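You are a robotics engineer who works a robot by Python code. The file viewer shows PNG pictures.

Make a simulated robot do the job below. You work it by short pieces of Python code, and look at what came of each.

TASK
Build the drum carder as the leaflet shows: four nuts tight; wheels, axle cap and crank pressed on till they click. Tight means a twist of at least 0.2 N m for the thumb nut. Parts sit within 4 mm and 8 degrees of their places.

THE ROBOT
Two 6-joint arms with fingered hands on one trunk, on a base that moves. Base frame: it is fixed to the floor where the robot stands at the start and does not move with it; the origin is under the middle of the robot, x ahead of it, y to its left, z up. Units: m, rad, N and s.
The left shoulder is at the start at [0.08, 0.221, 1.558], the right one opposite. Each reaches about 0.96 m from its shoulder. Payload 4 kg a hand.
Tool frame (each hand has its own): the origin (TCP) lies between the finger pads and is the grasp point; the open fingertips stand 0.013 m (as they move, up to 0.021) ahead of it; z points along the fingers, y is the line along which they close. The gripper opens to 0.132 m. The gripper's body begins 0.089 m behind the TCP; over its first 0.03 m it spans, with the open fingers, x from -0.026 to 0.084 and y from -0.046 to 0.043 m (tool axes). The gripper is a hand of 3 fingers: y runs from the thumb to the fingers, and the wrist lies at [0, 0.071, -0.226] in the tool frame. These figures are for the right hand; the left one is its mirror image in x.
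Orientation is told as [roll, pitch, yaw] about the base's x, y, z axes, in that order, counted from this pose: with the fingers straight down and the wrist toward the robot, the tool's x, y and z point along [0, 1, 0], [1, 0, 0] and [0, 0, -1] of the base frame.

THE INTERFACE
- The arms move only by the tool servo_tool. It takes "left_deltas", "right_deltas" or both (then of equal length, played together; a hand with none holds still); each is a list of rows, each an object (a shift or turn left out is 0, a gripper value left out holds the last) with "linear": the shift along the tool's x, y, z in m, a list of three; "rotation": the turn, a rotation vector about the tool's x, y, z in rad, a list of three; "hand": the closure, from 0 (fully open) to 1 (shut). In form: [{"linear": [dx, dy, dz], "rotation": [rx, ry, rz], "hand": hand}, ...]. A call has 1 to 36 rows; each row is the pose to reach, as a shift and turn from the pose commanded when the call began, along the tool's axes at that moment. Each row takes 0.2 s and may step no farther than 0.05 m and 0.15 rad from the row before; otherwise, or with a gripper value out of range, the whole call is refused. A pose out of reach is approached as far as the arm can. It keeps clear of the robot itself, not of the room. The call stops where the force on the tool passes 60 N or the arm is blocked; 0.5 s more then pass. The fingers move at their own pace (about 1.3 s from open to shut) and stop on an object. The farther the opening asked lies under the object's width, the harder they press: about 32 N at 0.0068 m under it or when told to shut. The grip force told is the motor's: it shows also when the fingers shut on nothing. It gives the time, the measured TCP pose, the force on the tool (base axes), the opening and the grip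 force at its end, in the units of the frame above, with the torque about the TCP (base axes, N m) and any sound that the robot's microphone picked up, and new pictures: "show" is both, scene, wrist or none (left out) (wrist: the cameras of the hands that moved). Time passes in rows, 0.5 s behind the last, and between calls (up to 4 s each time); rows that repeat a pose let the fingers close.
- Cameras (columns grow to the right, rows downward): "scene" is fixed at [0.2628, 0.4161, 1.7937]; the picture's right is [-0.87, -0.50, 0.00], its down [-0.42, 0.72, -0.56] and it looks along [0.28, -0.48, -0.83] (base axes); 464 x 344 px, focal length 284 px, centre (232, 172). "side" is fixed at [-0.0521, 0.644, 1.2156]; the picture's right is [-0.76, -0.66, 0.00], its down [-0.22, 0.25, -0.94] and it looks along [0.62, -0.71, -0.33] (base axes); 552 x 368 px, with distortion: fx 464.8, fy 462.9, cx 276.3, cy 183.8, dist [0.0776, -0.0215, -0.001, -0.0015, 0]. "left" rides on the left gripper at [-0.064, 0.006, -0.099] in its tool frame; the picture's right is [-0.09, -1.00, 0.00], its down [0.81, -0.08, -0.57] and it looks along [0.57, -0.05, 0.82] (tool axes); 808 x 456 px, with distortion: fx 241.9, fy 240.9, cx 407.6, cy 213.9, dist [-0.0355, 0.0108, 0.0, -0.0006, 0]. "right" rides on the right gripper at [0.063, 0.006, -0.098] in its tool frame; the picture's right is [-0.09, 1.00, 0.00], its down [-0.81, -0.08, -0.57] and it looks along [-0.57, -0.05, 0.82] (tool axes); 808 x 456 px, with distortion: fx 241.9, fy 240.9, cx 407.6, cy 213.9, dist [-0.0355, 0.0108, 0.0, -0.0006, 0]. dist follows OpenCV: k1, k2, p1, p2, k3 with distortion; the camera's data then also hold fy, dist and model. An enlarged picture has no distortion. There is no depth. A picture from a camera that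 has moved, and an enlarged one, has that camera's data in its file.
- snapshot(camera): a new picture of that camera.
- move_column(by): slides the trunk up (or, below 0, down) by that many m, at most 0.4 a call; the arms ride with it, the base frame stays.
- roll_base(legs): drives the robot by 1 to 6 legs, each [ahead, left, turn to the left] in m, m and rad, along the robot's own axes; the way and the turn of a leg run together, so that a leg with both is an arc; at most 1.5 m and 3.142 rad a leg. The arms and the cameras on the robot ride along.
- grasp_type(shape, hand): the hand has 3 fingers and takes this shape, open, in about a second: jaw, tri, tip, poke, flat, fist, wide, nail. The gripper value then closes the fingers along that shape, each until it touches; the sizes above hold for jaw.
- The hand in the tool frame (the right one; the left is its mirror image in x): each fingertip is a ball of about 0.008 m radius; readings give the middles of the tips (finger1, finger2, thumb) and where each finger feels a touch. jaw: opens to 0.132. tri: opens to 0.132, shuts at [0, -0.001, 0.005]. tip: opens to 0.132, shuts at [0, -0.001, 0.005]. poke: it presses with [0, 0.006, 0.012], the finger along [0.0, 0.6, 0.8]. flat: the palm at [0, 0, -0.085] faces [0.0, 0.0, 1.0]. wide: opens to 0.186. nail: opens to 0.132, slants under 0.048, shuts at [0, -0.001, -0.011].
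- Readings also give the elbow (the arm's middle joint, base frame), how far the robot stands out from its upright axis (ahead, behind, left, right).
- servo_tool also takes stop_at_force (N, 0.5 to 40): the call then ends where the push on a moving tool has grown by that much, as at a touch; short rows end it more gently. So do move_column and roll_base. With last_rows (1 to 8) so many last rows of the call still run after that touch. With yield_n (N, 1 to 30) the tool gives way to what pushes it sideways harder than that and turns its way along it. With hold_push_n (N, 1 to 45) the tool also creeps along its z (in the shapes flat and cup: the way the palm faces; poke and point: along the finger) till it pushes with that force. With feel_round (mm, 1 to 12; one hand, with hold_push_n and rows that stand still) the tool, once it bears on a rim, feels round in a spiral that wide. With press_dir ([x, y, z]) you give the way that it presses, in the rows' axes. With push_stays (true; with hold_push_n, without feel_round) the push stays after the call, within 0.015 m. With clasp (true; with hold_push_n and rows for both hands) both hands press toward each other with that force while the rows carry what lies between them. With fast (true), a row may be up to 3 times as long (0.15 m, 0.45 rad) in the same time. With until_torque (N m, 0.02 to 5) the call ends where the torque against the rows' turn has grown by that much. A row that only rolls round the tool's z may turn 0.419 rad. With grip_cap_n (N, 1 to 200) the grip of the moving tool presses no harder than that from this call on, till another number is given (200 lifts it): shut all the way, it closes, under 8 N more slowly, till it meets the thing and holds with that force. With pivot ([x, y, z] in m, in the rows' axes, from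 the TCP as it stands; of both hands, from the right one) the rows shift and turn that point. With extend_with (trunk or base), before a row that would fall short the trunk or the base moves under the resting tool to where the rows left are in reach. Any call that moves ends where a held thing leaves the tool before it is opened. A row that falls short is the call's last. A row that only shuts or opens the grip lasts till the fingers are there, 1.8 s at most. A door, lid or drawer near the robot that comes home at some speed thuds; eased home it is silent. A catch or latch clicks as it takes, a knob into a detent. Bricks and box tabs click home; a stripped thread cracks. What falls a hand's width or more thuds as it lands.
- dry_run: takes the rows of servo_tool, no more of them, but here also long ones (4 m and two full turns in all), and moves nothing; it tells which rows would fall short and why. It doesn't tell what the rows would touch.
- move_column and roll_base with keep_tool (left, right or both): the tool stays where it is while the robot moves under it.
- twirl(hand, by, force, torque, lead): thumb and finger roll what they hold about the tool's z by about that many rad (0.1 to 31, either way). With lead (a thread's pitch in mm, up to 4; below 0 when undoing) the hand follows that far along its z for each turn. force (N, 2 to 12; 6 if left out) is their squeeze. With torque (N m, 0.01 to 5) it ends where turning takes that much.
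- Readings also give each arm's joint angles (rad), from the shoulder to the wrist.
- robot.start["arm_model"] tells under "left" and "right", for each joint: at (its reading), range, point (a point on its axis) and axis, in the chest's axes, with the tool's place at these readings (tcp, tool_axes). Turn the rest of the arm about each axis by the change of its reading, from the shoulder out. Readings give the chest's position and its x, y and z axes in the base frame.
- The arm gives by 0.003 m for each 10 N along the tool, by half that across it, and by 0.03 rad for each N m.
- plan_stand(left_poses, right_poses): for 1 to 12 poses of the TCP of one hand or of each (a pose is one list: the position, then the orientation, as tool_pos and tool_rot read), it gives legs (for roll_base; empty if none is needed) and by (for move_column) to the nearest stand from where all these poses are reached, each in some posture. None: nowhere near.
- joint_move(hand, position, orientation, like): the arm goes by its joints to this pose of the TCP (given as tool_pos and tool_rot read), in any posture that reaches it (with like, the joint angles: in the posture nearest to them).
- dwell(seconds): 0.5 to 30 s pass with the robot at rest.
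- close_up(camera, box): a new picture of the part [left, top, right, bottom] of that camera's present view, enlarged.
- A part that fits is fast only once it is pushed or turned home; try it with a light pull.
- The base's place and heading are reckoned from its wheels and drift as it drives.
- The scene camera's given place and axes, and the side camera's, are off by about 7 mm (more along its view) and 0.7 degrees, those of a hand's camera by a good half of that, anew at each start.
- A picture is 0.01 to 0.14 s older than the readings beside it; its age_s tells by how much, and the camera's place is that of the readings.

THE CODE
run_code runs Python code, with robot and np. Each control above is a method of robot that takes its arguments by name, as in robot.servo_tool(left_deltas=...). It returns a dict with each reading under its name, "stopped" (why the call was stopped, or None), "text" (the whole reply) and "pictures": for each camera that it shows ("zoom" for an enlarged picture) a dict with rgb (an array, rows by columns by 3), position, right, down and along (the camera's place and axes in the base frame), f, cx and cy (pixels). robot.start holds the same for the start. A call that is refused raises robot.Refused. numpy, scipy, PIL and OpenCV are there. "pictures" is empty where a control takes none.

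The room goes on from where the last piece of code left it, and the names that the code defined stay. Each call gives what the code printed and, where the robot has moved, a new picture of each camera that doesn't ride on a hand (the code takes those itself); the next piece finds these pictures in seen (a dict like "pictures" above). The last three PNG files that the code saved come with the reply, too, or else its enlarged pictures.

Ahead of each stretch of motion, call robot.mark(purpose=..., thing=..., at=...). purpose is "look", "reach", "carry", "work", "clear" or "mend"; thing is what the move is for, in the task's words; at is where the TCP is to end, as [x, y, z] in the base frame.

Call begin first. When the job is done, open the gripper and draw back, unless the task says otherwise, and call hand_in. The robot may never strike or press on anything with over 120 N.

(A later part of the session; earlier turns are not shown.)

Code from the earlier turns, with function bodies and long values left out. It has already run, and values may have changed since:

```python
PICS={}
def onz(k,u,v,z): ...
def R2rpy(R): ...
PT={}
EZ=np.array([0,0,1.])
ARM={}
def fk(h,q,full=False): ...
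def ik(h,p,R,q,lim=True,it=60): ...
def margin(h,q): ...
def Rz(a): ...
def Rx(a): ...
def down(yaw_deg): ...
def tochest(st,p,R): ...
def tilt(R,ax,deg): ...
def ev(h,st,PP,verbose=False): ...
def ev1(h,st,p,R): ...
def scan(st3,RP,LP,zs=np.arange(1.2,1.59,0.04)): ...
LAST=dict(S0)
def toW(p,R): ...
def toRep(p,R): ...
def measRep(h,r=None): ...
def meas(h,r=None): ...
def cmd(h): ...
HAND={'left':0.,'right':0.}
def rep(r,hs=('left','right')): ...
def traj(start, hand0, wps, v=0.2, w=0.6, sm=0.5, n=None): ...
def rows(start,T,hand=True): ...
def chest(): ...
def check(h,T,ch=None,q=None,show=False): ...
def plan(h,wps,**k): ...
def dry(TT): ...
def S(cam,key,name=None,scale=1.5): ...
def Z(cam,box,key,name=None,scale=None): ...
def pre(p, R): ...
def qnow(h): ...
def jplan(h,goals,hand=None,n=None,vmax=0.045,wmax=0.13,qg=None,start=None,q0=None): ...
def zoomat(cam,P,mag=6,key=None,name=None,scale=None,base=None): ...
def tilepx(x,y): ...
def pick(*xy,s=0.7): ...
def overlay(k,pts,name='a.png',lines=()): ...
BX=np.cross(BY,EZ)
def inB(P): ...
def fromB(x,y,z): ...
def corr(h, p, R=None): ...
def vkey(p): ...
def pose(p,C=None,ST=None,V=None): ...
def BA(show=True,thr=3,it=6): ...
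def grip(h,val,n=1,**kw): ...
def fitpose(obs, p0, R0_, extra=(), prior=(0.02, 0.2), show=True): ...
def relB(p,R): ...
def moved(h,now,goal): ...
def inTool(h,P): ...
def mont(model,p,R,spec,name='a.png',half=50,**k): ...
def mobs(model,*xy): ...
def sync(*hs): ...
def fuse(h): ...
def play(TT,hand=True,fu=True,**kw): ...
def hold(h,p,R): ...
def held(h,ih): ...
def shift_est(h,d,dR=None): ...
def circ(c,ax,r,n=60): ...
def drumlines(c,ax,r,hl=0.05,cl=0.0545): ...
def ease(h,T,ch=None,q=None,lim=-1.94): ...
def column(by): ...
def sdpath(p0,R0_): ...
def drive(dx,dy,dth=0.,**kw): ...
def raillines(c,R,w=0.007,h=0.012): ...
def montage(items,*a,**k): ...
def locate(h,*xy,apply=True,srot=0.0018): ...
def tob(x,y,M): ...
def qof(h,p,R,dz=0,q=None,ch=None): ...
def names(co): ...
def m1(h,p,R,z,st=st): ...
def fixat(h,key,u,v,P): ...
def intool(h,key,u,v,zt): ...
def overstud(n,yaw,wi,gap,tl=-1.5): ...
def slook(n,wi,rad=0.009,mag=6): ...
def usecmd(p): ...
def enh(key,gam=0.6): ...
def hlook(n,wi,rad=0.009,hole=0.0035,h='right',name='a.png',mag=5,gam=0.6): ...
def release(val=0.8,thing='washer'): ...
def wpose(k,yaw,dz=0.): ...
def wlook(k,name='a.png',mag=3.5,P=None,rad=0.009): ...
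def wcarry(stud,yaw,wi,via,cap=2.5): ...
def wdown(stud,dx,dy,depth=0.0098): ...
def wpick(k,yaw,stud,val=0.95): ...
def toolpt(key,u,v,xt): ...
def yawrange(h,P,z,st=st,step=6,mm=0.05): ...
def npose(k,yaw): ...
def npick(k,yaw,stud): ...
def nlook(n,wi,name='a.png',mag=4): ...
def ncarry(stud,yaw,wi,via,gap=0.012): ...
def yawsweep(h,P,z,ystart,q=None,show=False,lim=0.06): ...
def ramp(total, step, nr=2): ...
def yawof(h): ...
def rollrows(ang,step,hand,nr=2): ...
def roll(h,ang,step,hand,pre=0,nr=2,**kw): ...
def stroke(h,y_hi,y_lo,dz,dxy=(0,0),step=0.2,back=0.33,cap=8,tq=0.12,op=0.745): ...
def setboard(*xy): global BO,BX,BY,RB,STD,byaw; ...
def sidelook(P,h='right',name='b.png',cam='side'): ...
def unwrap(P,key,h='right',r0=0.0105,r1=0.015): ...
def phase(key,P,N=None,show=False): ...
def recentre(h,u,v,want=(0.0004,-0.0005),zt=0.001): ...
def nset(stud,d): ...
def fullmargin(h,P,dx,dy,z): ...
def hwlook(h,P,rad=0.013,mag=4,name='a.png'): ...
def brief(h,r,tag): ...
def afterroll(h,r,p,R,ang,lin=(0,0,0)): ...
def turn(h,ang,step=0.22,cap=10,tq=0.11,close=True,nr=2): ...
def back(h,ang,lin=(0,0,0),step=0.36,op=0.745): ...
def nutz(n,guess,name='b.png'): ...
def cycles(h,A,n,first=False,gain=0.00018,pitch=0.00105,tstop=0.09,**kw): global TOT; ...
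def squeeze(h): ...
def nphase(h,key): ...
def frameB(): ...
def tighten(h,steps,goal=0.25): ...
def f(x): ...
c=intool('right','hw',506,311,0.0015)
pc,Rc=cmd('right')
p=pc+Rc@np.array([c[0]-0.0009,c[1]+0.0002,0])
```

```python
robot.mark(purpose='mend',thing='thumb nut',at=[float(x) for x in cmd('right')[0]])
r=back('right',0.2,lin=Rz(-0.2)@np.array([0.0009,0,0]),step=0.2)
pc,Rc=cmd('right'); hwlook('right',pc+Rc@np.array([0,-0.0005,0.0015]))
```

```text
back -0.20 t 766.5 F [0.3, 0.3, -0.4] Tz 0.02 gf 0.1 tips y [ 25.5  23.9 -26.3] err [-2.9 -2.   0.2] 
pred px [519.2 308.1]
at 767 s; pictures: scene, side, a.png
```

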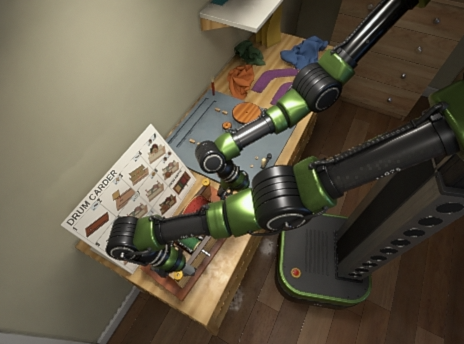

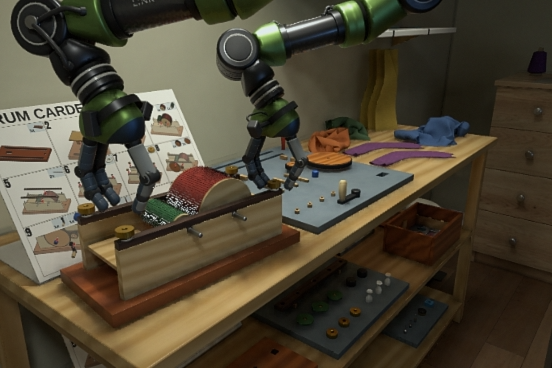

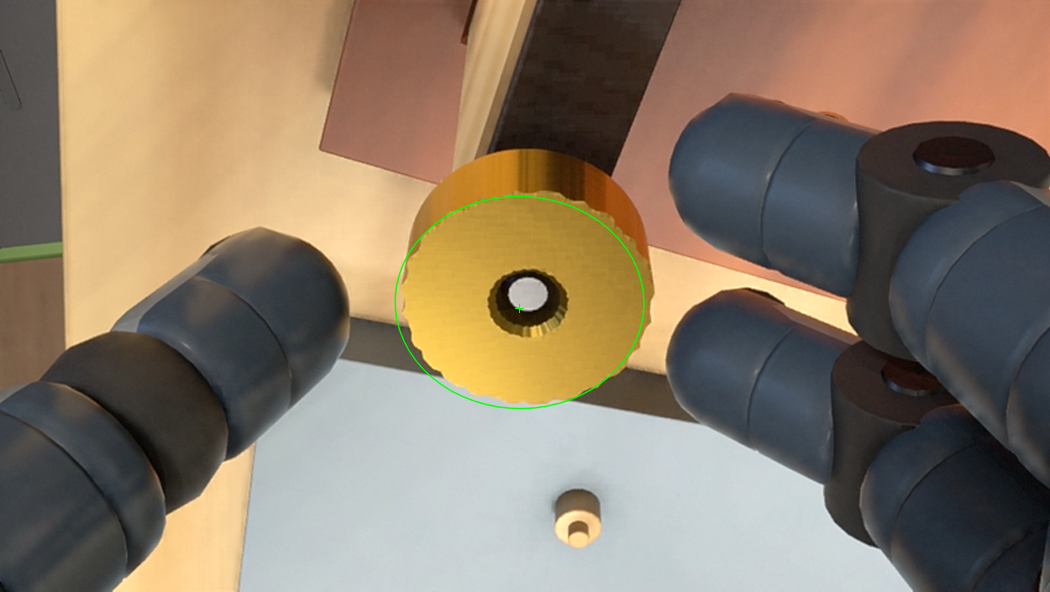

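```python
c=intool('right','hw',528,303,0.0001); print(c)
pc,Rc=cmd('right'); p=pc+Rc@np.array([c[0]-0.0003,c[1]-0.0003,0])
robot.mark(purpose='work',thing='thumb nut',at=[float(x) for x in p])
r=play({'right':[(p,Rc,0.745),(p,Rc,1.0),(p,Rc,1.0),(p,Rc,1.0)]},fu=False,grip_cap_n=200); t=np.array(LAST['right_fingertips']); print(t)
nphase('right','t_')
if abs(t[0,1]-t[1,1])<0.0045: tighten('right',[0.2,0.14,0.14,0.12])
else:
    pc,Rc=cmd('right'); hwlook('right',pc+Rc@np.array([0,-0.0005,0.0001]))
```

```text
[0.0014 0.0006 0.0001]
t 768.8 stopped: None | chest z 1.5626
  right [0.4902 0.0198 0.9337] rpy [-0.74  0.29 19.  ] F [0.3, -0.3, -1.6] T [-0.02, -0.04, -0.02] w 0.019 gf 22.7 q [-0.61  0.62  0.71  0.41 -1.9   0.67]
  > left_mean force: [-0.11, -0.11, 0.03]
  > right_mean force: [0.47, -0.17, -0.02]
  > right_touch: [[0.0089, 0.0124, 0.0052], [-0.0079, 0.0113, 0.0047], [0.0003, -0.0118, 0.0036]]
  > right joints allow a turn about the tool's z of: [2.269, -3.665]
[[ 0.0132  0.0169  0.0053]
 [-0.012   0.0144  0.0048]
 [-0.0002 -0.0172  0.0031]]
   phase (24, np.float64(4.65), np.float64(0.14), array([ 0.6, -0.5]))
turn 0.20 t 769.9 F [-0.2, 0.7, -2.0] Tz 0.15 gf 31.5 tips y [ 15.4  14.4 -15.4] err [-3.2 -2.4 -0. ] 
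   phase (24, np.float64(-2.48), np.float64(0.15), array([ 0.6, -0.3]))
turn 0.14 t 770.9 F [-0.3, -0.1, -2.6] Tz 0.23 gf 32.4 tips y [ 15.4  14.4 -15.4] err [-3.7 -2.8 -1. ] 
   phase (24, np.float64(5.81), np.float64(0.12), array([ 0.4, -0.4]))
turn 0.14 t 771.8 F [-0.3, -0.6, -2.8] Tz 0.26 gf 31.9 tips y [ 15.4  14.4 -15.4] err [-3.5 -2.7 -1.3] 
   phase (24, np.float64(-1.0), np.float64(0.11), array([ 0.5, -0.4]))
turn 0.12 t 772.9 F [0.1, 0.6, -0.7] Tz 0.31 gf 32.2 tips y [ 15.4  13.8 -15.4] err [-3.5 -2.6 -0.7] 
   phase (24, np.float64(-5.76), np.float64(0.15), array([ 0.5, -0.1]))
[0.15, 0.23, 0.26, 0.31] yaw -15.318019548877556
pred px [525.8 298.8]
at 773 s; pictures: scene, side, a.png
```

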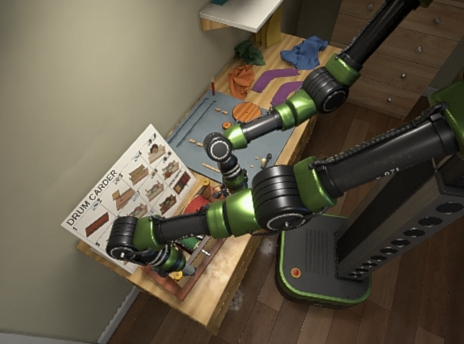

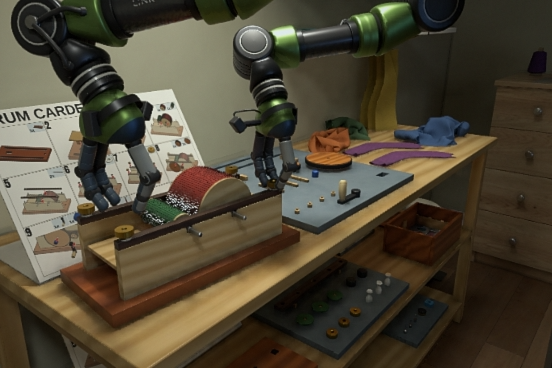

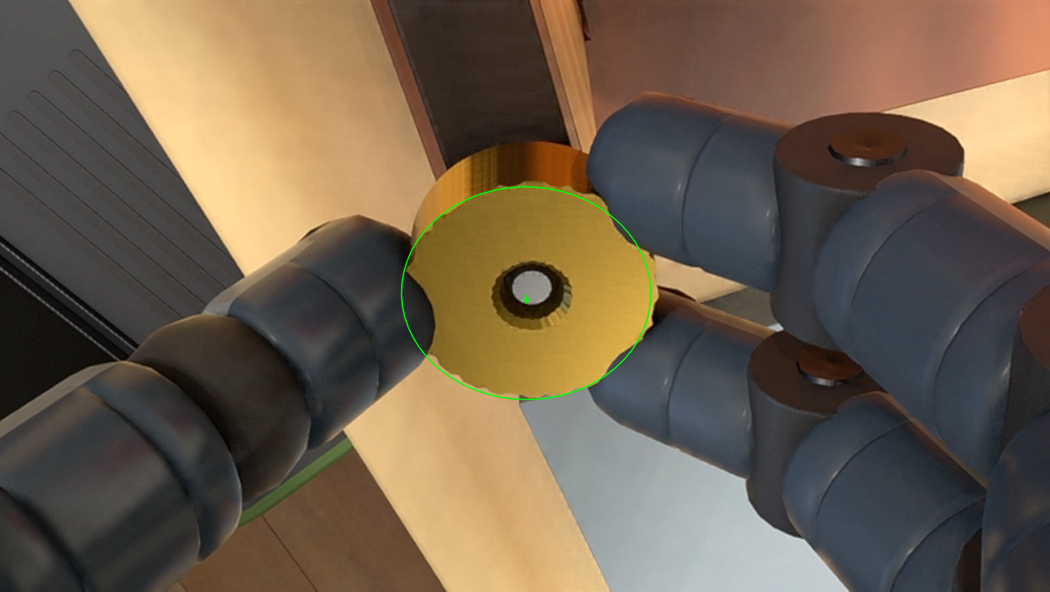

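```python
print(ARM['right']['pt'],ARM['right']['ax'] if 'ax' in ARM['right'] else ARM['right'].keys())
print(LAST['stands out'] if 'stands out' in LAST else [k for k in LAST])
S('side','sd',name='a.png',scale=2)
zoomat('side',PT['bigwheel']*0.5+PT['cap']*0.5,mag=5,key='sw',name='b.png',scale=2)
zoomat('side',fromB(-0.09,0,0.075),mag=4,key='sx',name='c.png',scale=2)
print([ (k,v['cam'],v['rgb'].shape) for k,v in PICS.items() if not k.startswith('z')][:60])
```

```text
[array([ 0.0756, -0.2194,  0.1041]), array([ 0.0759, -0.2195,  0.0005]), array([ 0.1524, -0.3147, -0.356 ]), array([ 0.221 , -0.4008, -0.3921]), array([ 0.3659, -0.5827, -0.3881]), array([ 0.3211, -0.5828, -0.4419])] [array([ 0.0026, -0.0008, -1.    ]), array([-0.7823, -0.6229, -0.0015]), array([-0.7823, -0.6229, -0.0015]), array([ 0.6228, -0.7822,  0.0172]), array([-0.6596, -0.5131,  0.5492]), array([-0.6395, -0.0007, -0.7688])]
[0.736, 0.29, 0.431, 0.318]
[('sd1', 'side', (372, 552, 3)), ('sd2', 'side', (372, 552, 3)), ('sc1', 'scene', (344, 464, 3)), ('sc2', 'scene', (344, 464, 3)), ('sc3', 'scene', (344, 464, 3)), ('sc4', 'scene', (344, 464, 3)), ('sd3', 'side', (372, 552, 3)), ('sc5', 'scene', (344, 464, 3)), ('r0', 'right', (456, 808, 3)), ('l0', 'left', (456, 808, 3)), ('l1', 'left', (455, 808, 3)), ('l2', 'left', (455, 808, 3)), ('sc6', 'scene', (344, 464, 3)), ('sc7', 'scene', (344, 464, 3)), ('sd4', 'side', (372, 552, 3)), ('sd5', 'side', (372, 552, 3)), ('sd6', 'side', (372, 552, 3)), ('sc8', 'scene', (344, 464, 3)), ('sc9', 'scene', (344, 464, 3)), ('sd7', 'side', (372, 552, 3)), ('sd8', 'side', (372, 552, 3)), ('sdF', 'side', (368, 552, 3)), ('scF', 'scene', (344, 464, 3)), ('sc10', 'scene', (344, 464, 3)), ('sd9', 'side', (372, 552, 3)), ('sc11', 'scene', (344, 464, 3)), ('lf1', 'side', (372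, 552, 3)), ('lf2', 'side', (372, 552, 3)), ('l3', 'left', (456, 808, 3)), ('_tmp', 'side', (368, 552, 3)), ('l4', 'left', (456, 808, 3)), ('r1', 'right', (456, 808, 3)), ('r2', 'right', (455, 808, 3)), ('_t', 'right', (456, 808, 3)), ('l5', 'left', (456, 808, 3)), ('sdT', 'side', (372, 552, 3)), ('l6', 'left', (456, 808, 3)), ('sdT2', 'side', (372, 552, 3)), ('scT2', 'scene', (344, 464, 3)), ('sdT3', 'side', (372, 552, 3)), ('r3', 'right', (456, 808, 3)), ('sdC', 'side', (372, 552, 3)), ('r4', 'right', (455, 808, 3)), ('r5', 'right', (455, 808, 3)), ('scW', 'scene', (344, 464, 3)), ('sdW', 'side', (372, 552, 3)), ('scW2', 'scene', (344, 464, 3)), ('scG', 'scene', (344, 464, 3)), ('r6', 'right', (456, 808, 3)), ('r7', 'right', (456, 808, 3)), ('sdA', 'side', (372, 552, 3)), ('r8', 'right', (455, 808, 3)), ('sdK', 'side', (372, 552, 3)), ('rK', 'right', (455, 808, 3)), ('r9', 'right', (455, 808, 3)), ('scG2', 'scene', (344, 464, 3)), ('r10', 'right', (455, 808, 3)), ('scG3', 'scene', (344, 464, 3)), ('sc12', 'scene', (344, 464, 3)), ('r11', 'right', (456, 808, 3))]
at 773 s; pictures: a.png, b.png, c.png
```

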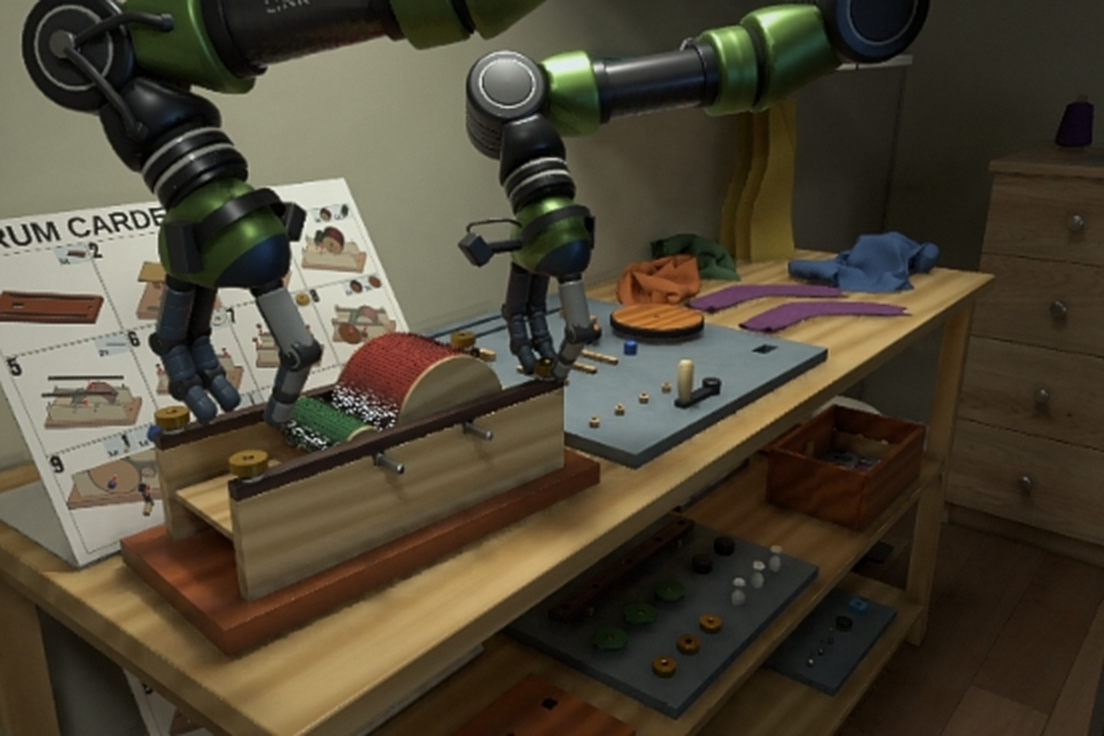

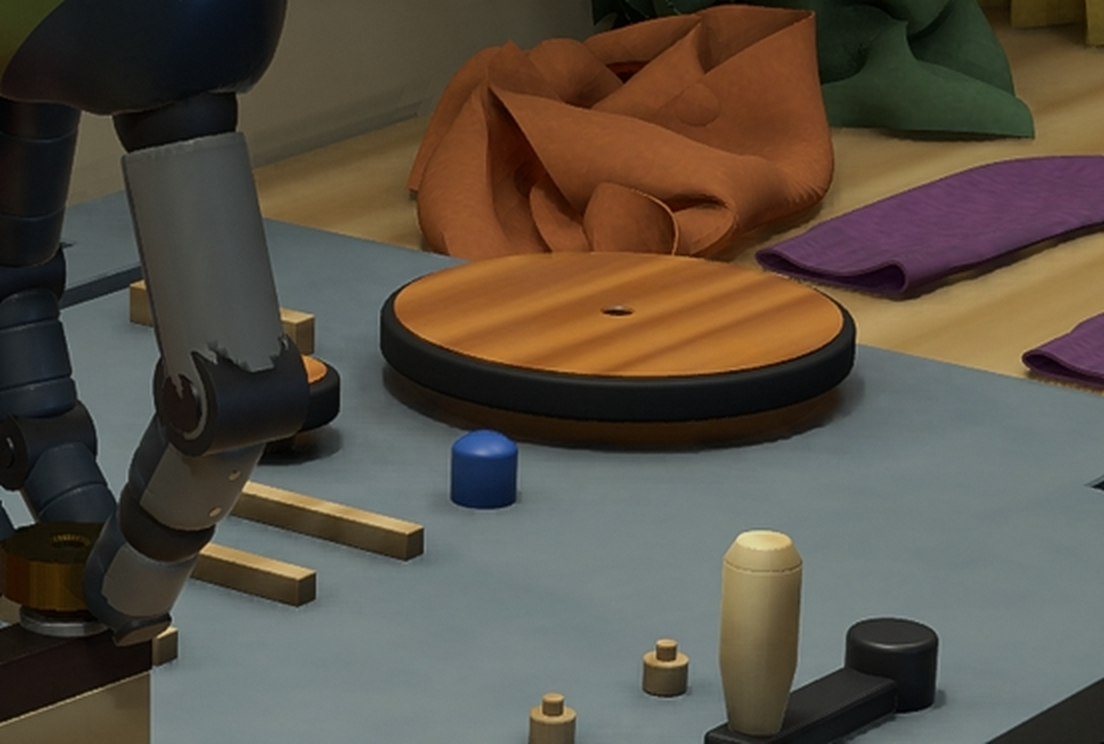

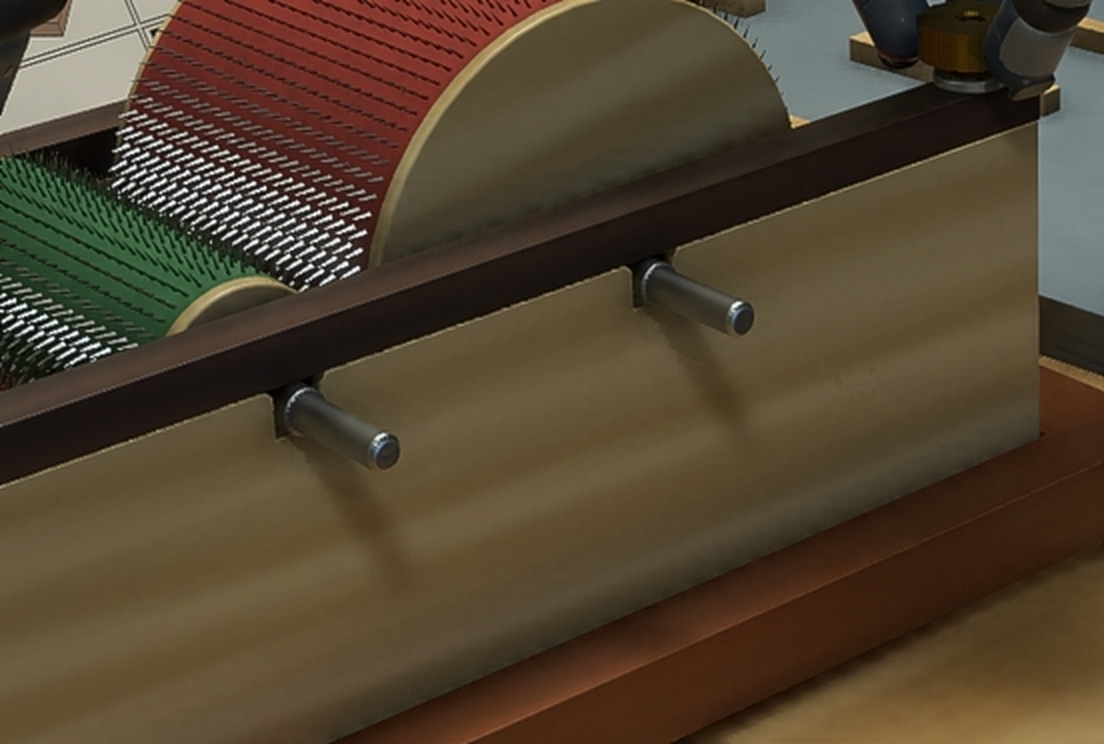

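```python
ZAX=0.075
def HORr(roll=0):  # tool z along BX, tool x up (right camera on top), then rolled about BX
    R=np.c_[EZ,np.cross(BX,EZ),BX]; return tilt(R,BX,roll)
print(HORr())
AS=fromB(-0.085,0.0465,ZAX); AL=fromB(-0.085,-0.0465,ZAX)
RP={'S0':(AS,HORr(0)),'S0back':(AS-0.06*BX,HORr(0)),'S+35':(AS,HORr(35)),'S-35':(AS,HORr(-35)),'L0':(AL,HORr(0)),'L+90':(AL,HORr(90)),'L-90':(AL,HORr(-90)),
    'big':(PT['bigwheel'],down(180)),'big90':(PT['bigwheel'],down(90)),'big-90':(PT['bigwheel'],down(-90)),'small':(PT['smallwheel'],down(-90)),'crank':(PT['crankhub'],down(-90))}
LP={'brace':(fromB(0.09,0,0.08),down(-90)),'brace2':(fromB(0.09,0,0.08),down(90)),'brace3':(fromB(0.09,0,0.08),down(180))}
for st3 in[(0.078,-0.253,21),(0.078,-0.125,21),(0.078,0.0,21),(0.0,0.0,21),(0.0,0.0,0),(0.05,0.1,0)]:
    scan(st3,RP,LP,zs=np.arange(1.16,1.5,0.04))
```

```text
[[ 0.     -0.0659  0.9978]
 [ 0.     -0.9978 -0.0659]
 [ 1.      0.      0.    ]]
(0.078, -0.253, 21) z [1.16 1.2  1.24 1.28 1.32 1.36 1.4  1.44 1.48]
  right  S0        0.07   -    -  0.17   -    -    -    -    - 
  right  S0back    0.05   -    -  0.18   -    -    -    -    - 
  right  S+35      0.58 0.69 0.37   -    -    -    -    -    - 
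  right  S-35      0.71 0.71 0.60 0.45 0.20   -    -    -    - 
  right  L0        0.28 0.15 0.00   -  0.03 0.22 0.45   -    - 
  right  L+90      0.42 0.34 0.23   -    -    -    -    -    - 
  right  L-90      0.16 0.23 0.29 0.37 0.45 0.54 0.41   -    - 
  right  big         -    -    -    -    -    -    -    -    - 
  right  big90       -    -    -    -  0.07 0.15 0.23 0.32 0.42
  right  big-90      -    -    -    -  0.03 0.11 0.19 0.28 0.38
  right  small       -    -  0.06 0.13 0.21 0.29 0.38 0.47 0.57
  right  crank       -    -  0.07 0.18 0.28 0.38 0.47 0.56 0.65
  left   brace     0.03 0.08 0.15 0.21 0.28 0.36 0.44 0.54 0.64
  left   brace2      -    -    -    -    -  0.08 0.17 0.29   - 
  left   brace3    0.09 0.11 0.13 0.15 0.17 0.19 0.22 0.25 0.28
(0.078, -0.125, 21) z [1.16 1.2  1.24 1.28 1.32 1.36 1.4  1.44 1.48]
  right  S0        0.33 0.20 0.06   -    -  0.14 0.33 0.44   - 
  right  S0back    0.29 0.17 0.04   -    -  0.13 0.31 0.37   - 
  right  S+35      0.31 0.44 0.57 0.70 0.72 0.68   -    -    - 
  right  S-35      0.72 0.72 0.72 0.72 0.62 0.49 0.33 0.12   - 
  right  L0        0.41 0.27 0.13   -    -  0.04 0.20 0.37 0.57
  right  L+90      0.55 0.48 0.40 0.32 0.23 0.13   -    -    - 
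  right  L-90      0.06 0.12 0.19 0.26 0.33 0.41 0.48 0.57 0.66
  right  big       0.08 0.11 0.13 0.16 0.18 0.21 0.24 0.27 0.31
  right  big90       -  0.00 0.08 0.16 0.24 0.32 0.41 0.50 0.59
  right  big-90      -    -    -    -    -    -  0.07 0.17 0.27
  right  small       -    -    -    -  0.06 0.14 0.23 0.32 0.42
  right  crank       -    -    -    -    -  0.09 0.18 0.27 0.36
  left   brace       -    -  0.00 0.06 0.13 0.21 0.29 0.38 0.48
  left   brace2      -    -    -    -  0.04 0.12 0.20 0.29 0.40
  left   brace3      -    -    -    -    -    -    -    -    - 
(0.078, 0.0, 21) z [1.16 1.2  1.24 1.28 1.32 1.36 1.4  1.44 1.48]
  right  S0        0.43 0.28 0.14   -    -  0.04 0.20 0.36 0.54
  right  S0back    0.37 0.24 0.11   -    -  0.02 0.16 0.31 0.48
  right  S+35      0.22 0.37 0.50 0.63 0.73 0.72 0.67 0.63 0.41
  right  S-35      0.45 0.52 0.61 0.71 0.71 0.58 0.45 0.30 0.14
  right  L0        0.26 0.25 0.09   -    -  0.07 0.22 0.37 0.51
  right  L+90      0.59 0.52 0.44 0.37 0.29 0.21 0.13 0.03   - 
  right  L-90      0.02 0.10 0.17 0.25 0.32 0.40 0.47 0.55 0.62
  right  big       0.26 0.31 0.35 0.38 0.42 0.46 0.51 0.56 0.63
  right  big90     0.10 0.17 0.25 0.33 0.41 0.50 0.59 0.69 0.79
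  right  big-90      -    -    -    -    -    -  0.06 0.17 0.33
  right  small       -    -    -    -    -  0.05 0.14 0.24 0.36
  right  crank       -    -    -    -    -    -    -  0.01 0.10
  left   brace       -    -    -    -  0.03 0.10 0.19 0.28 0.39
  left   brace2      -    -  0.02 0.09 0.16 0.23 0.31 0.40 0.50
  left   brace3      -    -    -    -    -    -  0.01 0.02 0.04
(0.0, 0.0, 21) z [1.16 1.2  1.24 1.28 1.32 1.36 1.4  1.44 1.48]
  right  S0        0.53 0.38 0.21 0.02   -  0.09 0.28 0.47 0.67
  right  S0back    0.45 0.30 0.15   -    -  0.05 0.21 0.38 0.57
  right  S+35      0.29 0.46 0.61 0.75 0.66 0.59 0.53 0.47   - 
  right  S-35      0.49 0.56 0.65 0.75 0.84 0.70 0.55 0.37 0.16
  right  L0        0.30 0.39 0.21   -    -  0.14 0.34 0.52 0.63
  right  L+90      0.63 0.60 0.58 0.55 0.47 0.38 0.28 0.16   - 
  right  L-90      0.17 0.26 0.34 0.42 0.50 0.57 0.65 0.73 0.80
  right  big       0.26 0.29 0.32 0.35 0.38 0.42 0.47 0.53 0.61
  right  big90     0.18 0.25 0.32 0.40 0.48 0.57 0.67 0.76 0.47
  right  big-90      -    -    -    -  0.06 0.18   -    -    - 
  right  small       -    -    -  0.05 0.13 0.23 0.37   -    - 
  right  crank       -    -    -    -    -    -    -  0.07 0.17
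  left   brace       -  0.03 0.09 0.16 0.25 0.38   -    -    - 
  left   brace2    0.07 0.12 0.18 0.25 0.33 0.42 0.42   -    - 
  left   brace3      -    -    -    -    -    -  0.00 0.02 0.04
(0.0, 0.0, 0) z [1.16 1.2  1.24 1.28 1.32 1.36 1.4  1.44 1.48]
  right  S0        0.60 0.43 0.24 0.01   -  0.20 0.44 0.61 0.35
  right  S0back    0.51 0.35 0.18   -    -  0.12 0.32 0.53 0.56
  right  S+35      0.39 0.58 0.72 0.64 0.54 0.46 0.39   -    - 
  right  S-35      0.69 0.72 0.72 0.72 0.72 0.72 0.58 0.34 0.02
  right  L0        0.47 0.56 0.36 0.10   -  0.19 0.45 0.57 0.42
  right  L+90      0.63 0.59 0.56 0.54 0.52 0.45 0.32   -    - 
  right  L-90      0.29 0.37 0.45 0.53 0.61 0.69 0.75 0.75 0.75
  right  big       0.19 0.21 0.23 0.26 0.29 0.33 0.38 0.45   - 
  right  big90     0.24 0.31 0.38 0.46 0.55 0.62 0.18   -    - 
  right  big-90      -  0.02 0.11 0.05   -    -    -    -    - 
  right  small     0.05 0.12 0.21 0.33   -    -    -    -    - 
  right  crank       -    -    -    -    -  0.02 0.11 0.20 0.29
  left   brace       -    -    -    -  0.02 0.10 0.18 0.27 0.38
  left   brace2      -    -    -  0.06 0.13 0.21 0.29 0.37 0.47
  left   brace3      -    -    -    -    -    -    -    -  0.01
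(0.05, 0.1, 0) z [1.16 1.2  1.24 1.28 1.32 1.36 1.4  1.44 1.48]
  right  S0        0.40 0.46 0.27 0.05   -  0.14 0.35 0.55 0.57
  right  S0back    0.37 0.34 0.17   -    -  0.08 0.25 0.42 0.52
  right  S+35      0.32 0.52 0.70 0.68 0.59 0.51 0.44 0.39 0.34
  right  S-35      0.35 0.43 0.53 0.63 0.70 0.70 0.63 0.44 0.22
  right  L0        0.21 0.31 0.27   -  0.05 0.32 0.55 0.51 0.38
  right  L+90      0.52 0.59 0.56 0.54 0.52 0.48 0.38 0.27 0.11
  right  L-90      0.21 0.29 0.37 0.47 0.57 0.68 0.74 0.74 0.74
  right  big       0.34 0.37 0.41 0.44 0.49 0.54 0.60 0.61   - 
  right  big90     0.31 0.38 0.45 0.53 0.62 0.72 0.55   -    - 
  right  big-90      -    -  0.07   -    -    -    -    -    - 
  right  small       -    -  0.05 0.15 0.02   -    -    -    - 
  right  crank       -    -    -    -    -    -    -  0.04 0.13
  left   brace       -    -    -    -    -    -  0.03 0.12 0.22
  left   brace2      -    -  0.04 0.11 0.18 0.26 0.34 0.43 0.52
  left   brace3    0.07 0.09 0.11 0.13 0.15 0.17 0.20 0.23 0.26
at 773 s; pictures: none, as the robot has not moved
```

```python
def chof(dx,dy,dth,z):
    pc,Rc=chest(); pc=pc+[dx,dy,0]; pc[2]=z; return pc,Rz(np.radians(dth))@Rc
def sols(h,p,R,ch):
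    pc,Rc=ch; out=[]; rng=np.random.default_rng(0)
    for s in range(14):
        q0=np.array([rng.uniform(-1,1),0.3,1.4,rng.uniform(-2.5,2.5),rng.uniform(-1.8,1.8),rng.uniform(-2.8,2.8)])
        q,e=ik(h,Rc.T@(p-pc),Rc.T@R,q0,it=50)
        if e<1e-4 and not any(np.abs(q-o).max()<0.02 for o in out): out.append(q)
    return sorted(out,key=lambda q:-margin(h,q).min())
def showsol(h,n,p,R,ch):
    for q in sols(h,p,R,ch)[:2]:
        P=fk(h,q,True)[3]; print('  %-5s %-8s'%(h,n),q.round(2),'m %.2f'%margin(h,q).min(),'elbow',(ch[1]@P[2]+ch[0]).round(3),'wrist',(ch[1]@P[4]+ch[0]).round(3))
ch=chof(0,0.24,0,1.44); print(ch[0])
RP={'S-35':(AS,HORr(-35)),'S-60':(AS,HORr(-60)),'L-90':(AL,HORr(-90)),'L-60':(AL,HORr(-60)),'L0':(AL,HORr(0))}
for y in(60,120,180,230): RP['big%d'%y]=(PT['bigwheel'],down(y))
for y in(60,120,180): RP['small%d'%y]=(PT['smallwheel'],down(y))
RP['crank180']=(PT['crankhub'],down(180)); RP['crank0']=(PT['crankhub'],down(0))
for n,(p,R) in RP.items(): showsol('right',n,p,R,ch)
showsol('left','brace2',fromB(0.09,0,0.083),down(91),ch)
```

```text
[ 0.0847 -0.0065  1.44  ]
  right S-35     [-1.15  0.01  1.3   1.85  0.93 -0.44] m 0.71 elbow [ 0.236 -0.143  1.066] wrist [0.254 0.176 0.94 ]
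  right S-35     [-1.15  0.01  1.3  -1.29 -0.93  2.71] m 0.30 elbow [ 0.236 -0.143  1.066] wrist [0.254 0.176 0.94 ]
  right S-60     [-1.15  0.05  1.31 -1.01 -1.14  2.18] m 0.72 elbow [ 0.237 -0.128  1.068] wrist [0.255 0.199 0.96 ]
  right S-60     [-1.15  0.05  1.31  2.13  1.14 -0.96] m 0.72 elbow [ 0.237 -0.128  1.068] wrist [0.255 0.199 0.961]
  right L-90     [-1.15 -0.11  1.52  2.26  1.47 -1.44] m 0.53 elbow [ 0.233 -0.189  1.064] wrist [0.251 0.141 0.97 ]
  right L-90     [-1.15 -0.11  1.52 -0.88 -1.47  1.7 ] m 0.53 elbow [ 0.233 -0.189  1.064] wrist [0.251 0.141 0.97 ]
  right L-60     [-1.16 -0.2   1.57 -1.01 -1.14  2.17] m 0.71 elbow [ 0.231 -0.221  1.065] wrist [0.249 0.106 0.96 ]
  right L-60     [-1.16 -0.2   1.57  2.13  1.14 -0.97] m 0.71 elbow [ 0.231 -0.221  1.065] wrist [0.249 0.106 0.961]
  right L0       [-1.16 -0.22  1.39  1.27  0.95  0.5 ] m 0.71 elbow [ 0.231 -0.23   1.066] wrist [0.247 0.071 0.899]
  right L0       [-1.16 -0.22  1.39 -1.88 -0.95 -2.65] m 0.36 elbow [ 0.231 -0.23   1.066] wrist [0.247 0.071 0.899]
  right big60    [0.74 0.44 1.08 2.45 1.63 1.71] m 0.38 elbow [ 0.415 -0.258  1.119] wrist [ 0.731 -0.385  1.066]
  right big60    [ 0.74  0.44  1.08 -0.69 -1.63 -1.43] m 0.38 elbow [ 0.415 -0.258  1.119] wrist [ 0.73  -0.385  1.066]
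  right big120   [ 0.8   0.24  1.38 -0.43 -1.06 -2.43] m 0.57 elbow [ 0.348 -0.239  1.086] wrist [ 0.66  -0.385  1.066]
  right big120   [0.8  0.24 1.38 2.71 1.06 0.71] m 0.15 elbow [ 0.349 -0.239  1.086] wrist [ 0.66  -0.385  1.066]
  right big180   [ 0.95  0.24  1.38  0.42 -1.05  2.45] m 0.55 elbow [ 0.338 -0.256  1.086] wrist [ 0.624 -0.446  1.066]
  right big180   [ 0.95  0.24  1.38 -2.72  1.05 -0.69] m 0.15 elbow [ 0.338 -0.256  1.086] wrist [ 0.624 -0.446  1.066]
  right big230   [ 1.01  0.4   1.15  0.7  -1.52  1.6 ] m 0.48 elbow [ 0.377 -0.294  1.11 ] wrist [ 0.65  -0.5    1.066]
  right big230   [ 1.01  0.4   1.15 -2.44  1.52 -1.54] m 0.42 elbow [ 0.377 -0.294  1.11 ] wrist [ 0.65  -0.5    1.066]
  right small60  [0.52 0.47 1.03 2.49 1.75 1.9 ] m 0.25 elbow [ 0.436 -0.218  1.124] wrist [ 0.771 -0.271  1.066]
  right small60  [ 0.52  0.47  1.03 -0.65 -1.75 -1.25] m 0.25 elbow [ 0.436 -0.218  1.124] wrist [ 0.771 -0.271  1.066]
  right small120 [ 0.54  0.25  1.36 -0.56 -1.18 -2.17] m 0.82 elbow [ 0.362 -0.209  1.087] wrist [ 0.7   -0.271  1.066]
  right small120 [0.54 0.25 1.36 2.59 1.18 0.97] m 0.28 elbow [ 0.362 -0.209  1.087] wrist [ 0.7   -0.271  1.066]
  right small180 [ 0.69  0.2   1.44  0.25 -0.98  2.75] m 0.26 elbow [ 0.339 -0.221  1.081] wrist [ 0.665 -0.332  1.066]
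  right crank180 [ 0.81 -0.46  2.06  0.34 -0.98  2.6 ] m 0.40 elbow [ 0.115 -0.129  1.087] wrist [ 0.424 -0.277  1.06 ]
  right crank180 [ 0.81 -0.46  2.06 -2.8   0.98 -0.54] m 0.06 elbow [ 0.115 -0.129  1.087] wrist [ 0.424 -0.277  1.06 ]
  left  brace2   [-0.35  0.56  1.09 -2.44  1.63 -1.51] m 0.38 elbow [0.309 0.229 1.142] wrist [0.653 0.232 1.133]
  left  brace2   [-0.35  0.56  1.09  0.7  -1.63  1.63] m 0.38 elbow [0.309 0.229 1.142] wrist [0.653 0.232 1.133]
at 773 s; pictures: none, as the robot has not moved
```

```python
def pl(p,R):
    a,b=toRep(np.asarray(p,float),R); return [float(x) for x in a]+[float(x) for x in R2rpy(b)]
BR0=np.array([0.908,-0.4924,0.872])
def brushR(az,lean,flip=False):
    # tool leaning forward along azimuth az, pinch across it, camera on top
    R=down(az-90) ; d=np.array([np.cos(np.radians(az)),np.sin(np.radians(az)),0]); 
    if flip: R=down(az+90)
    return tilt(R,np.cross(EZ,d),-lean)
print(brushR(0,40))
RPs=[pl(AS,HORr(-35)),pl(AL,HORr(-90)),pl(AL,HORr(0)),pl(PT['bigwheel'],down(210)),pl(PT['smallwheel'],down(220)),pl(PT['crankhub'],down(180)),pl(AS-0.07*BX,HORr(-35)),pl(AL-0.07*BX,HORr(0))]
r=robot.plan_stand(right_poses=RPs,left_poses=[pl(fromB(0.09,0,0.083),down(91))]); print(r['text'])
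r=robot.plan_stand(right_poses=RPs+[pl(BR0,brushR(0,40))],left_poses=[pl(fromB(0.09,0,0.083),down(91))]); print(r['text'])
overlay('r0',{'big':PT['bigwheel']},'a.png',[circ(PT['bigwheel'],EZ,0.069),circ(PT['bigwheel']-[0,0,0.012],EZ,0.069),circ(PT['smallwheel'],EZ,0.0225)])
zoomat('scene',PT['bigwheel']+[0.02,0.03,0],mag=4,key='sw',scale=2.4); overlay('sw',{'big':PT['bigwheel']},'b.png',[circ(PT['bigwheel'],EZ,0.069),circ(PT['smallwheel'],EZ,0.0225)])
```

```text
[[ 0.766   0.      0.6428]
 [ 0.     -1.      0.    ]
 [ 0.6428  0.     -0.766 ]]
code248:10: UserWarning: Gimbal lock detected. Setting third angle to zero since it is not possible to uniquely determine all angles.
  RPs=[pl(AS,HORr(-35)),pl(AL,HORr(-90)),pl(AL,HORr(0)),pl(PT['bigwheel'],down(210)),pl(PT['smallwheel'],down(220)),pl(PT['crankhub'],down(180)),pl(AS-0.07*BX,HORr(-35)),pl(AL-0.07*BX,HORr(0))]
legs: [[0.075, 0.225, 0.0], [0.0, 0.0, -0.262]]
by: -0.2
legs: [[0.075, 0.225, 0.0], [0.0, 0.0, 0.262]]
by: -0.3
at 773 s; pictures: scene, side, a.png, b.png
```

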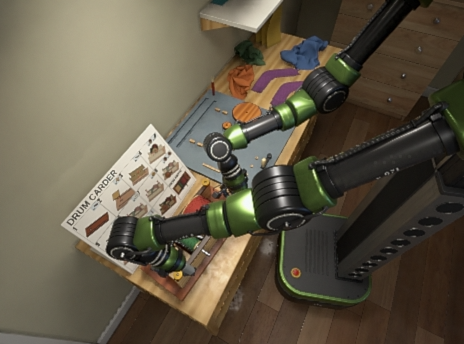

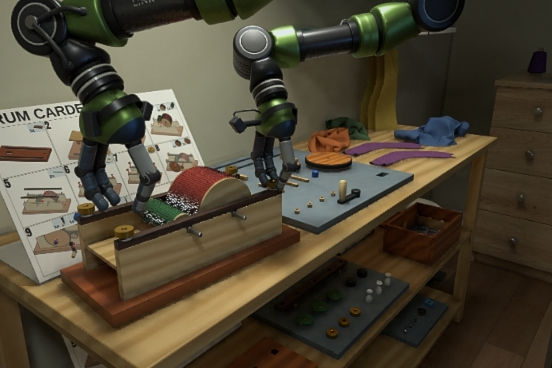

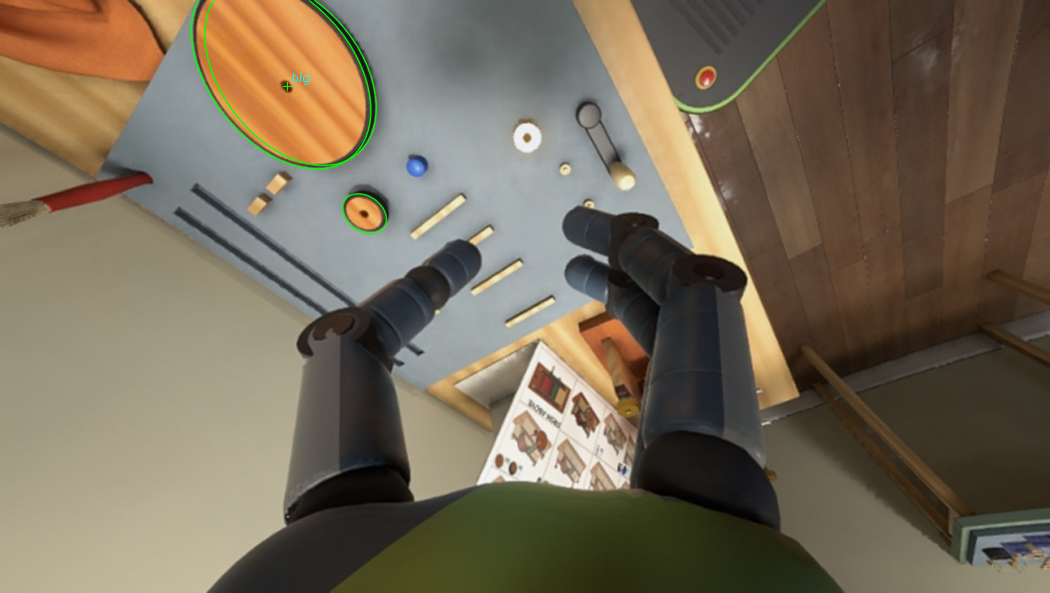

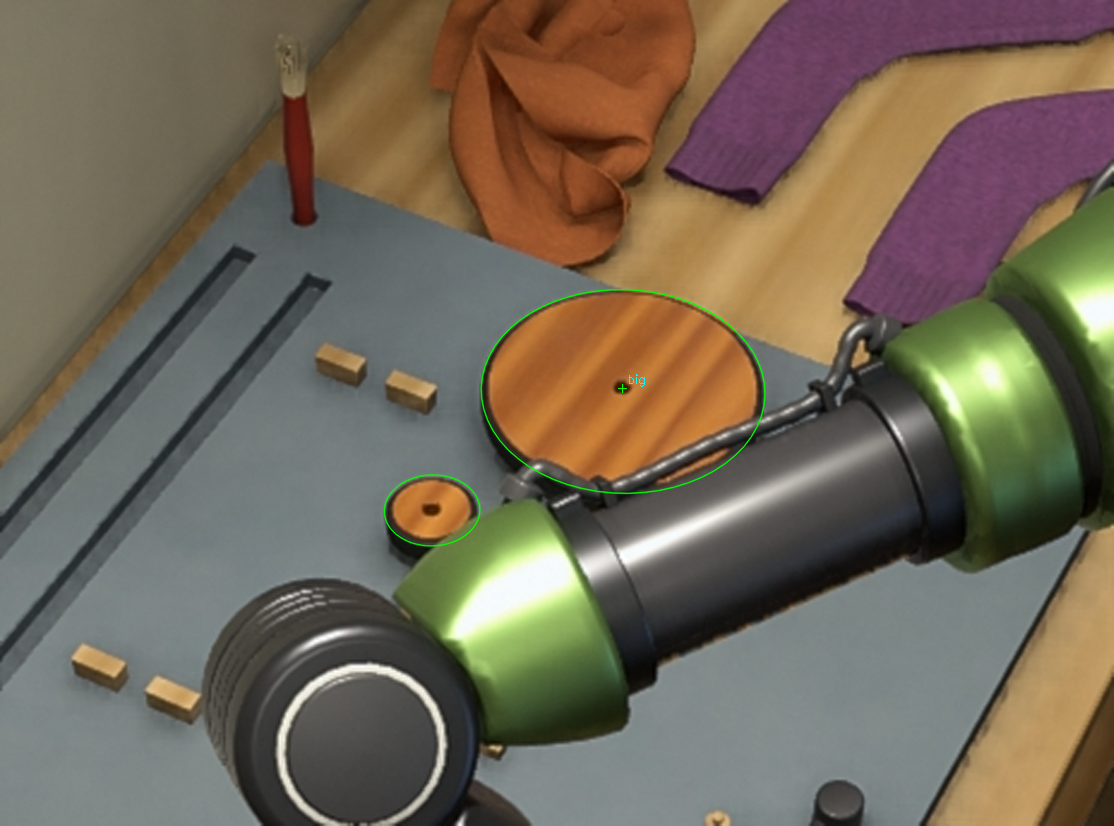

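```python
print('blocks',[onz('sw',u,v,0.835).round(4) for u,v in[(437,392),(428,402),(386,380),(395,370),(366,364),(316,352)]])
def emu(ch,p,R):
    pc,Rc=chest(); D=Rc@ch[1].T; return pc+D@(p-ch[0]),D@R
def jT(h,Qs,ch,n=8):
    out=[]
    for a,b in zip(Qs[:-1],Qs[1:]):
        for s in np.arange(1,n+1)/n:
            p,R=fk(h,np.array(a)+(np.array(b)-np.array(a))*s); out.append((ch[1]@p+ch[0],ch[1]@R,HAND[h]))
    return out
def near(h,p,R,ch,like):
    q,e=ik(h,ch[1].T@(p-ch[0]),ch[1].T@R,like,lim=False); assert e<1e-3,e; return q
c0=chest(); qr=qnow('right'); ql=qnow('left'); print(qr,ql)
for z in(1.44,1.48):
  for dy in (0.2,0.24):
    ch=chof(-0.005,dy,0,z)
    qb=near('left',fromB(0.09,0,0.083),down(91),ch,[-0.35,0.56,1.09,0.7,-1.63,1.63])
    qw=near('right',PT['bigwheel'],down(215),ch,[1.01,0.4,1.15,0.7,-1.52,1.6])
    qs=near('right',AS,HORr(-40),ch,[-1.15,0.01,1.3,-1.29,-0.93,2.6])
    qc=near('right',PT['crankhub'],down(180),ch,[0.81,-0.46,2.06,0.34,-0.98,2.6])
    ql0=near('right',AL,HORr(0),ch,[-1.16,-0.22,1.39,1.27,0.95,0.5])
    ql9=near('right',AL,HORr(-90),ch,[-1.15,-0.11,1.52,-0.88,-1.47,1.7])
    print(z,dy,qb.round(2),qw.round(2),qs.round(2),qc.round(2),ql0.round(2))
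    for nm,Qs in(('wheel',[qr,qw,qs]),('small',[qr,qw,ql9]),('crank',[qr,qw,qc])):
        TR=jT('right',Qs,c0,8); TL=jT('left',[ql,qb],c0,8)+jT('left',[qb,qb],c0,8)
        r=robot.dry_run(right_deltas=rows(cmd('right'),TR,False),left_deltas=rows(cmd('left'),TL,False)); print('  ',nm,r['text'][:400])
```

```text
blocks [array([ 0.775 , -0.4038,  0.835 ]), array([ 0.7754, -0.3958,  0.835 ]), array([ 0.801 , -0.3985,  0.835 ]), array([ 0.8007, -0.4066,  0.835 ]), array([ 0.8153, -0.4031,  0.835 ]), array([ 0.8412, -0.3981,  0.835 ])]
[-0.569  0.469  0.963  0.637 -1.705  1.192] [ 0.262  0.768  0.567 -0.211 -1.998 -0.349]
1.44 0.2 [-0.29  0.59  1.05  0.7  -1.66  1.57] [ 0.93  0.28  1.32  0.66 -1.35  1.9 ] [-1.15  0.13  1.17 -1.24 -0.95  2.61] [ 0.62 -0.48  2.07  0.21 -0.92  2.82] [-1.15 -0.11  1.3   1.27  0.94  0.49]
   wheel every row is in reach
left fingertips at the last pose, as now bent (base frame): [[0.667, -0.011, 1.025], [0.643, -0.011, 1.025], [0.656, -0.063, 1.026]]
right fingertips at the last pose, as now bent (base frame): [[0.487, 0.017, 1.041], [0.486, 0.003, 1.022], [0.486, 0.033, 1.011]]
   small every row is in reach
left fingertips at the last pose, as now bent (base frame): [[0.667, -0.011, 1.025], [0.643, -0.011, 1.025], [0.656, -0.063, 1.026]]
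right fingertips at the last pose, as now bent (base frame): [[0.482, -0.06, 1.039], [0.481, -0.084, 1.037], [0.48, -0.072, 1.007]]
   crank right hand would fall short: row 16 (row 16: the arm would meet the robot's body; short by 0.015 m and 0.035 rad; no clear posture reaches the last pose from here; it does with the base 0.071 m ahead and 0.071 to the left; it does with the tool turned by [-0.262, 0.0, 0.0] rad about the base axes; with extend_with the robot looks for a place from which the rows are in reach)
left fingertips at the
1.44 0.24 [-0.35  0.58  1.06  0.7  -1.62  1.62] [ 1.    0.35  1.22  0.67 -1.37  1.83] [-1.14  0.02  1.3  -1.22 -0.95  2.58] [ 0.8  -0.44  2.05  0.33 -0.98  2.61] [-1.14 -0.22  1.39  1.25  0.93  0.5 ]
   wheel every row is in reach
left fingertips at the last pose, as now bent (base frame): [[0.667, -0.051, 1.025], [0.643, -0.051, 1.025], [0.656, -0.103, 1.026]]
right fingertips at the last pose, as now bent (base frame): [[0.487, -0.023, 1.042], [0.486, -0.037, 1.022], [0.486, -0.007, 1.012]]
   small every row is in reach
left fingertips at the last pose, as now bent (base frame): [[0.667, -0.051, 1.025], [0.643, -0.051, 1.025], [0.656, -0.103, 1.026]]
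right fingertips at the last pose, as now bent (base frame): [[0.482, -0.1, 1.039], [0.481, -0.124, 1.037], [0.48, -0.112, 1.007]]
   crank right hand would fall short: row 16 (row 16: the arm would meet the robot's body; short by 0.005 m and 0.017 rad; the last pose is in reach with the trunk moved by -0.15 m; with extend_with the robot looks for a place from which the rows are in reach)
left fingertips at the last pose, as now bent (base frame): [[0.667, -0.051, 1.025], [0.643, -0.051, 1.025], [0.656, -0.103, 1.026]]
right fingertip
1.48 0.2 [-0.29  0.6   0.91  0.69 -1.56  1.49] [ 0.93  0.3   1.18  0.68 -1.25  1.82] [-1.15  0.2   0.95 -1.35 -0.91  2.79] [ 0.62 -0.47  1.95  0.23 -0.81  2.79] [-1.15 -0.05  1.09  1.17  0.99  0.65]
   wheel every row is in reach
left fingertips at the last pose, as now bent (base frame): [[0.667, -0.011, 0.985], [0.643, -0.011, 0.985], [0.656, -0.063, 0.986]]
right fingertips at the last pose, as now bent (base frame): [[0.487, 0.016, 1.001], [0.486, 0.002, 0.982], [0.486, 0.033, 0.971]]
   small every row is in reach
left fingertips at the last pose, as now bent (base frame): [[0.667, -0.011, 0.985], [0.643, -0.011, 0.985], [0.656, -0.063, 0.986]]
right fingertips at the last pose, as now bent (base frame): [[0.482, -0.06, 0.999], [0.481, -0.084, 0.997], [0.48, -0.072, 0.967]]
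   crank right hand would fall short: row 16 (row 16: the arm would meet the robot's body; short by 0.011 m and 0.035 rad; the last pose is in reach with the trunk moved by -0.2 m; with extend_with the robot looks for a place from which the rows are in reach)
left fingertips at the last pose, as now bent (base frame): [[0.667, -0.011, 0.985], [0.643, -0.011, 0.985], [0.656, -0.063, 0.986]]
right fingertips
1.48 0.24 [-0.35  0.6   0.92  0.7  -1.52  1.54] [ 1.    0.38  1.07  0.69 -1.27  1.74] [-1.14  0.07  1.12 -1.32 -0.91  2.74] [ 0.8  -0.43  1.92  0.36 -0.88  2.56] [-1.14 -0.15  1.2   1.17  0.98  0.65]
   wheel every row is in reach
left fingertips at the last pose, as now bent (base frame): [[0.667, -0.051, 0.985], [0.643, -0.051, 0.985], [0.656, -0.103, 0.986]]
right fingertips at the last pose, as now bent (base frame): [[0.487, -0.024, 1.002], [0.486, -0.038, 0.982], [0.486, -0.007, 0.972]]
   small every row is in reach
left fingertips at the last pose, as now bent (base frame): [[0.667, -0.051, 0.985], [0.643, -0.051, 0.985], [0.656, -0.103, 0.986]]
right fingertips at the last pose, as now bent (base frame): [[0.482, -0.1, 0.999], [0.481, -0.124, 0.997], [0.48, -0.112, 0.967]]
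   crank every row is in reach
left fingertips at the last pose, as now bent (base frame): [[0.667, -0.051, 0.985], [0.643, -0.051, 0.985], [0.656, -0.103, 0.986]]
right fingertips at the last pose, as now bent (base frame): [[0.48, -0.528, 0.917], [0.482, -0.504, 0.917], [0.512, -0.516, 0.919]]
at 773 s; pictures: scene, side
```

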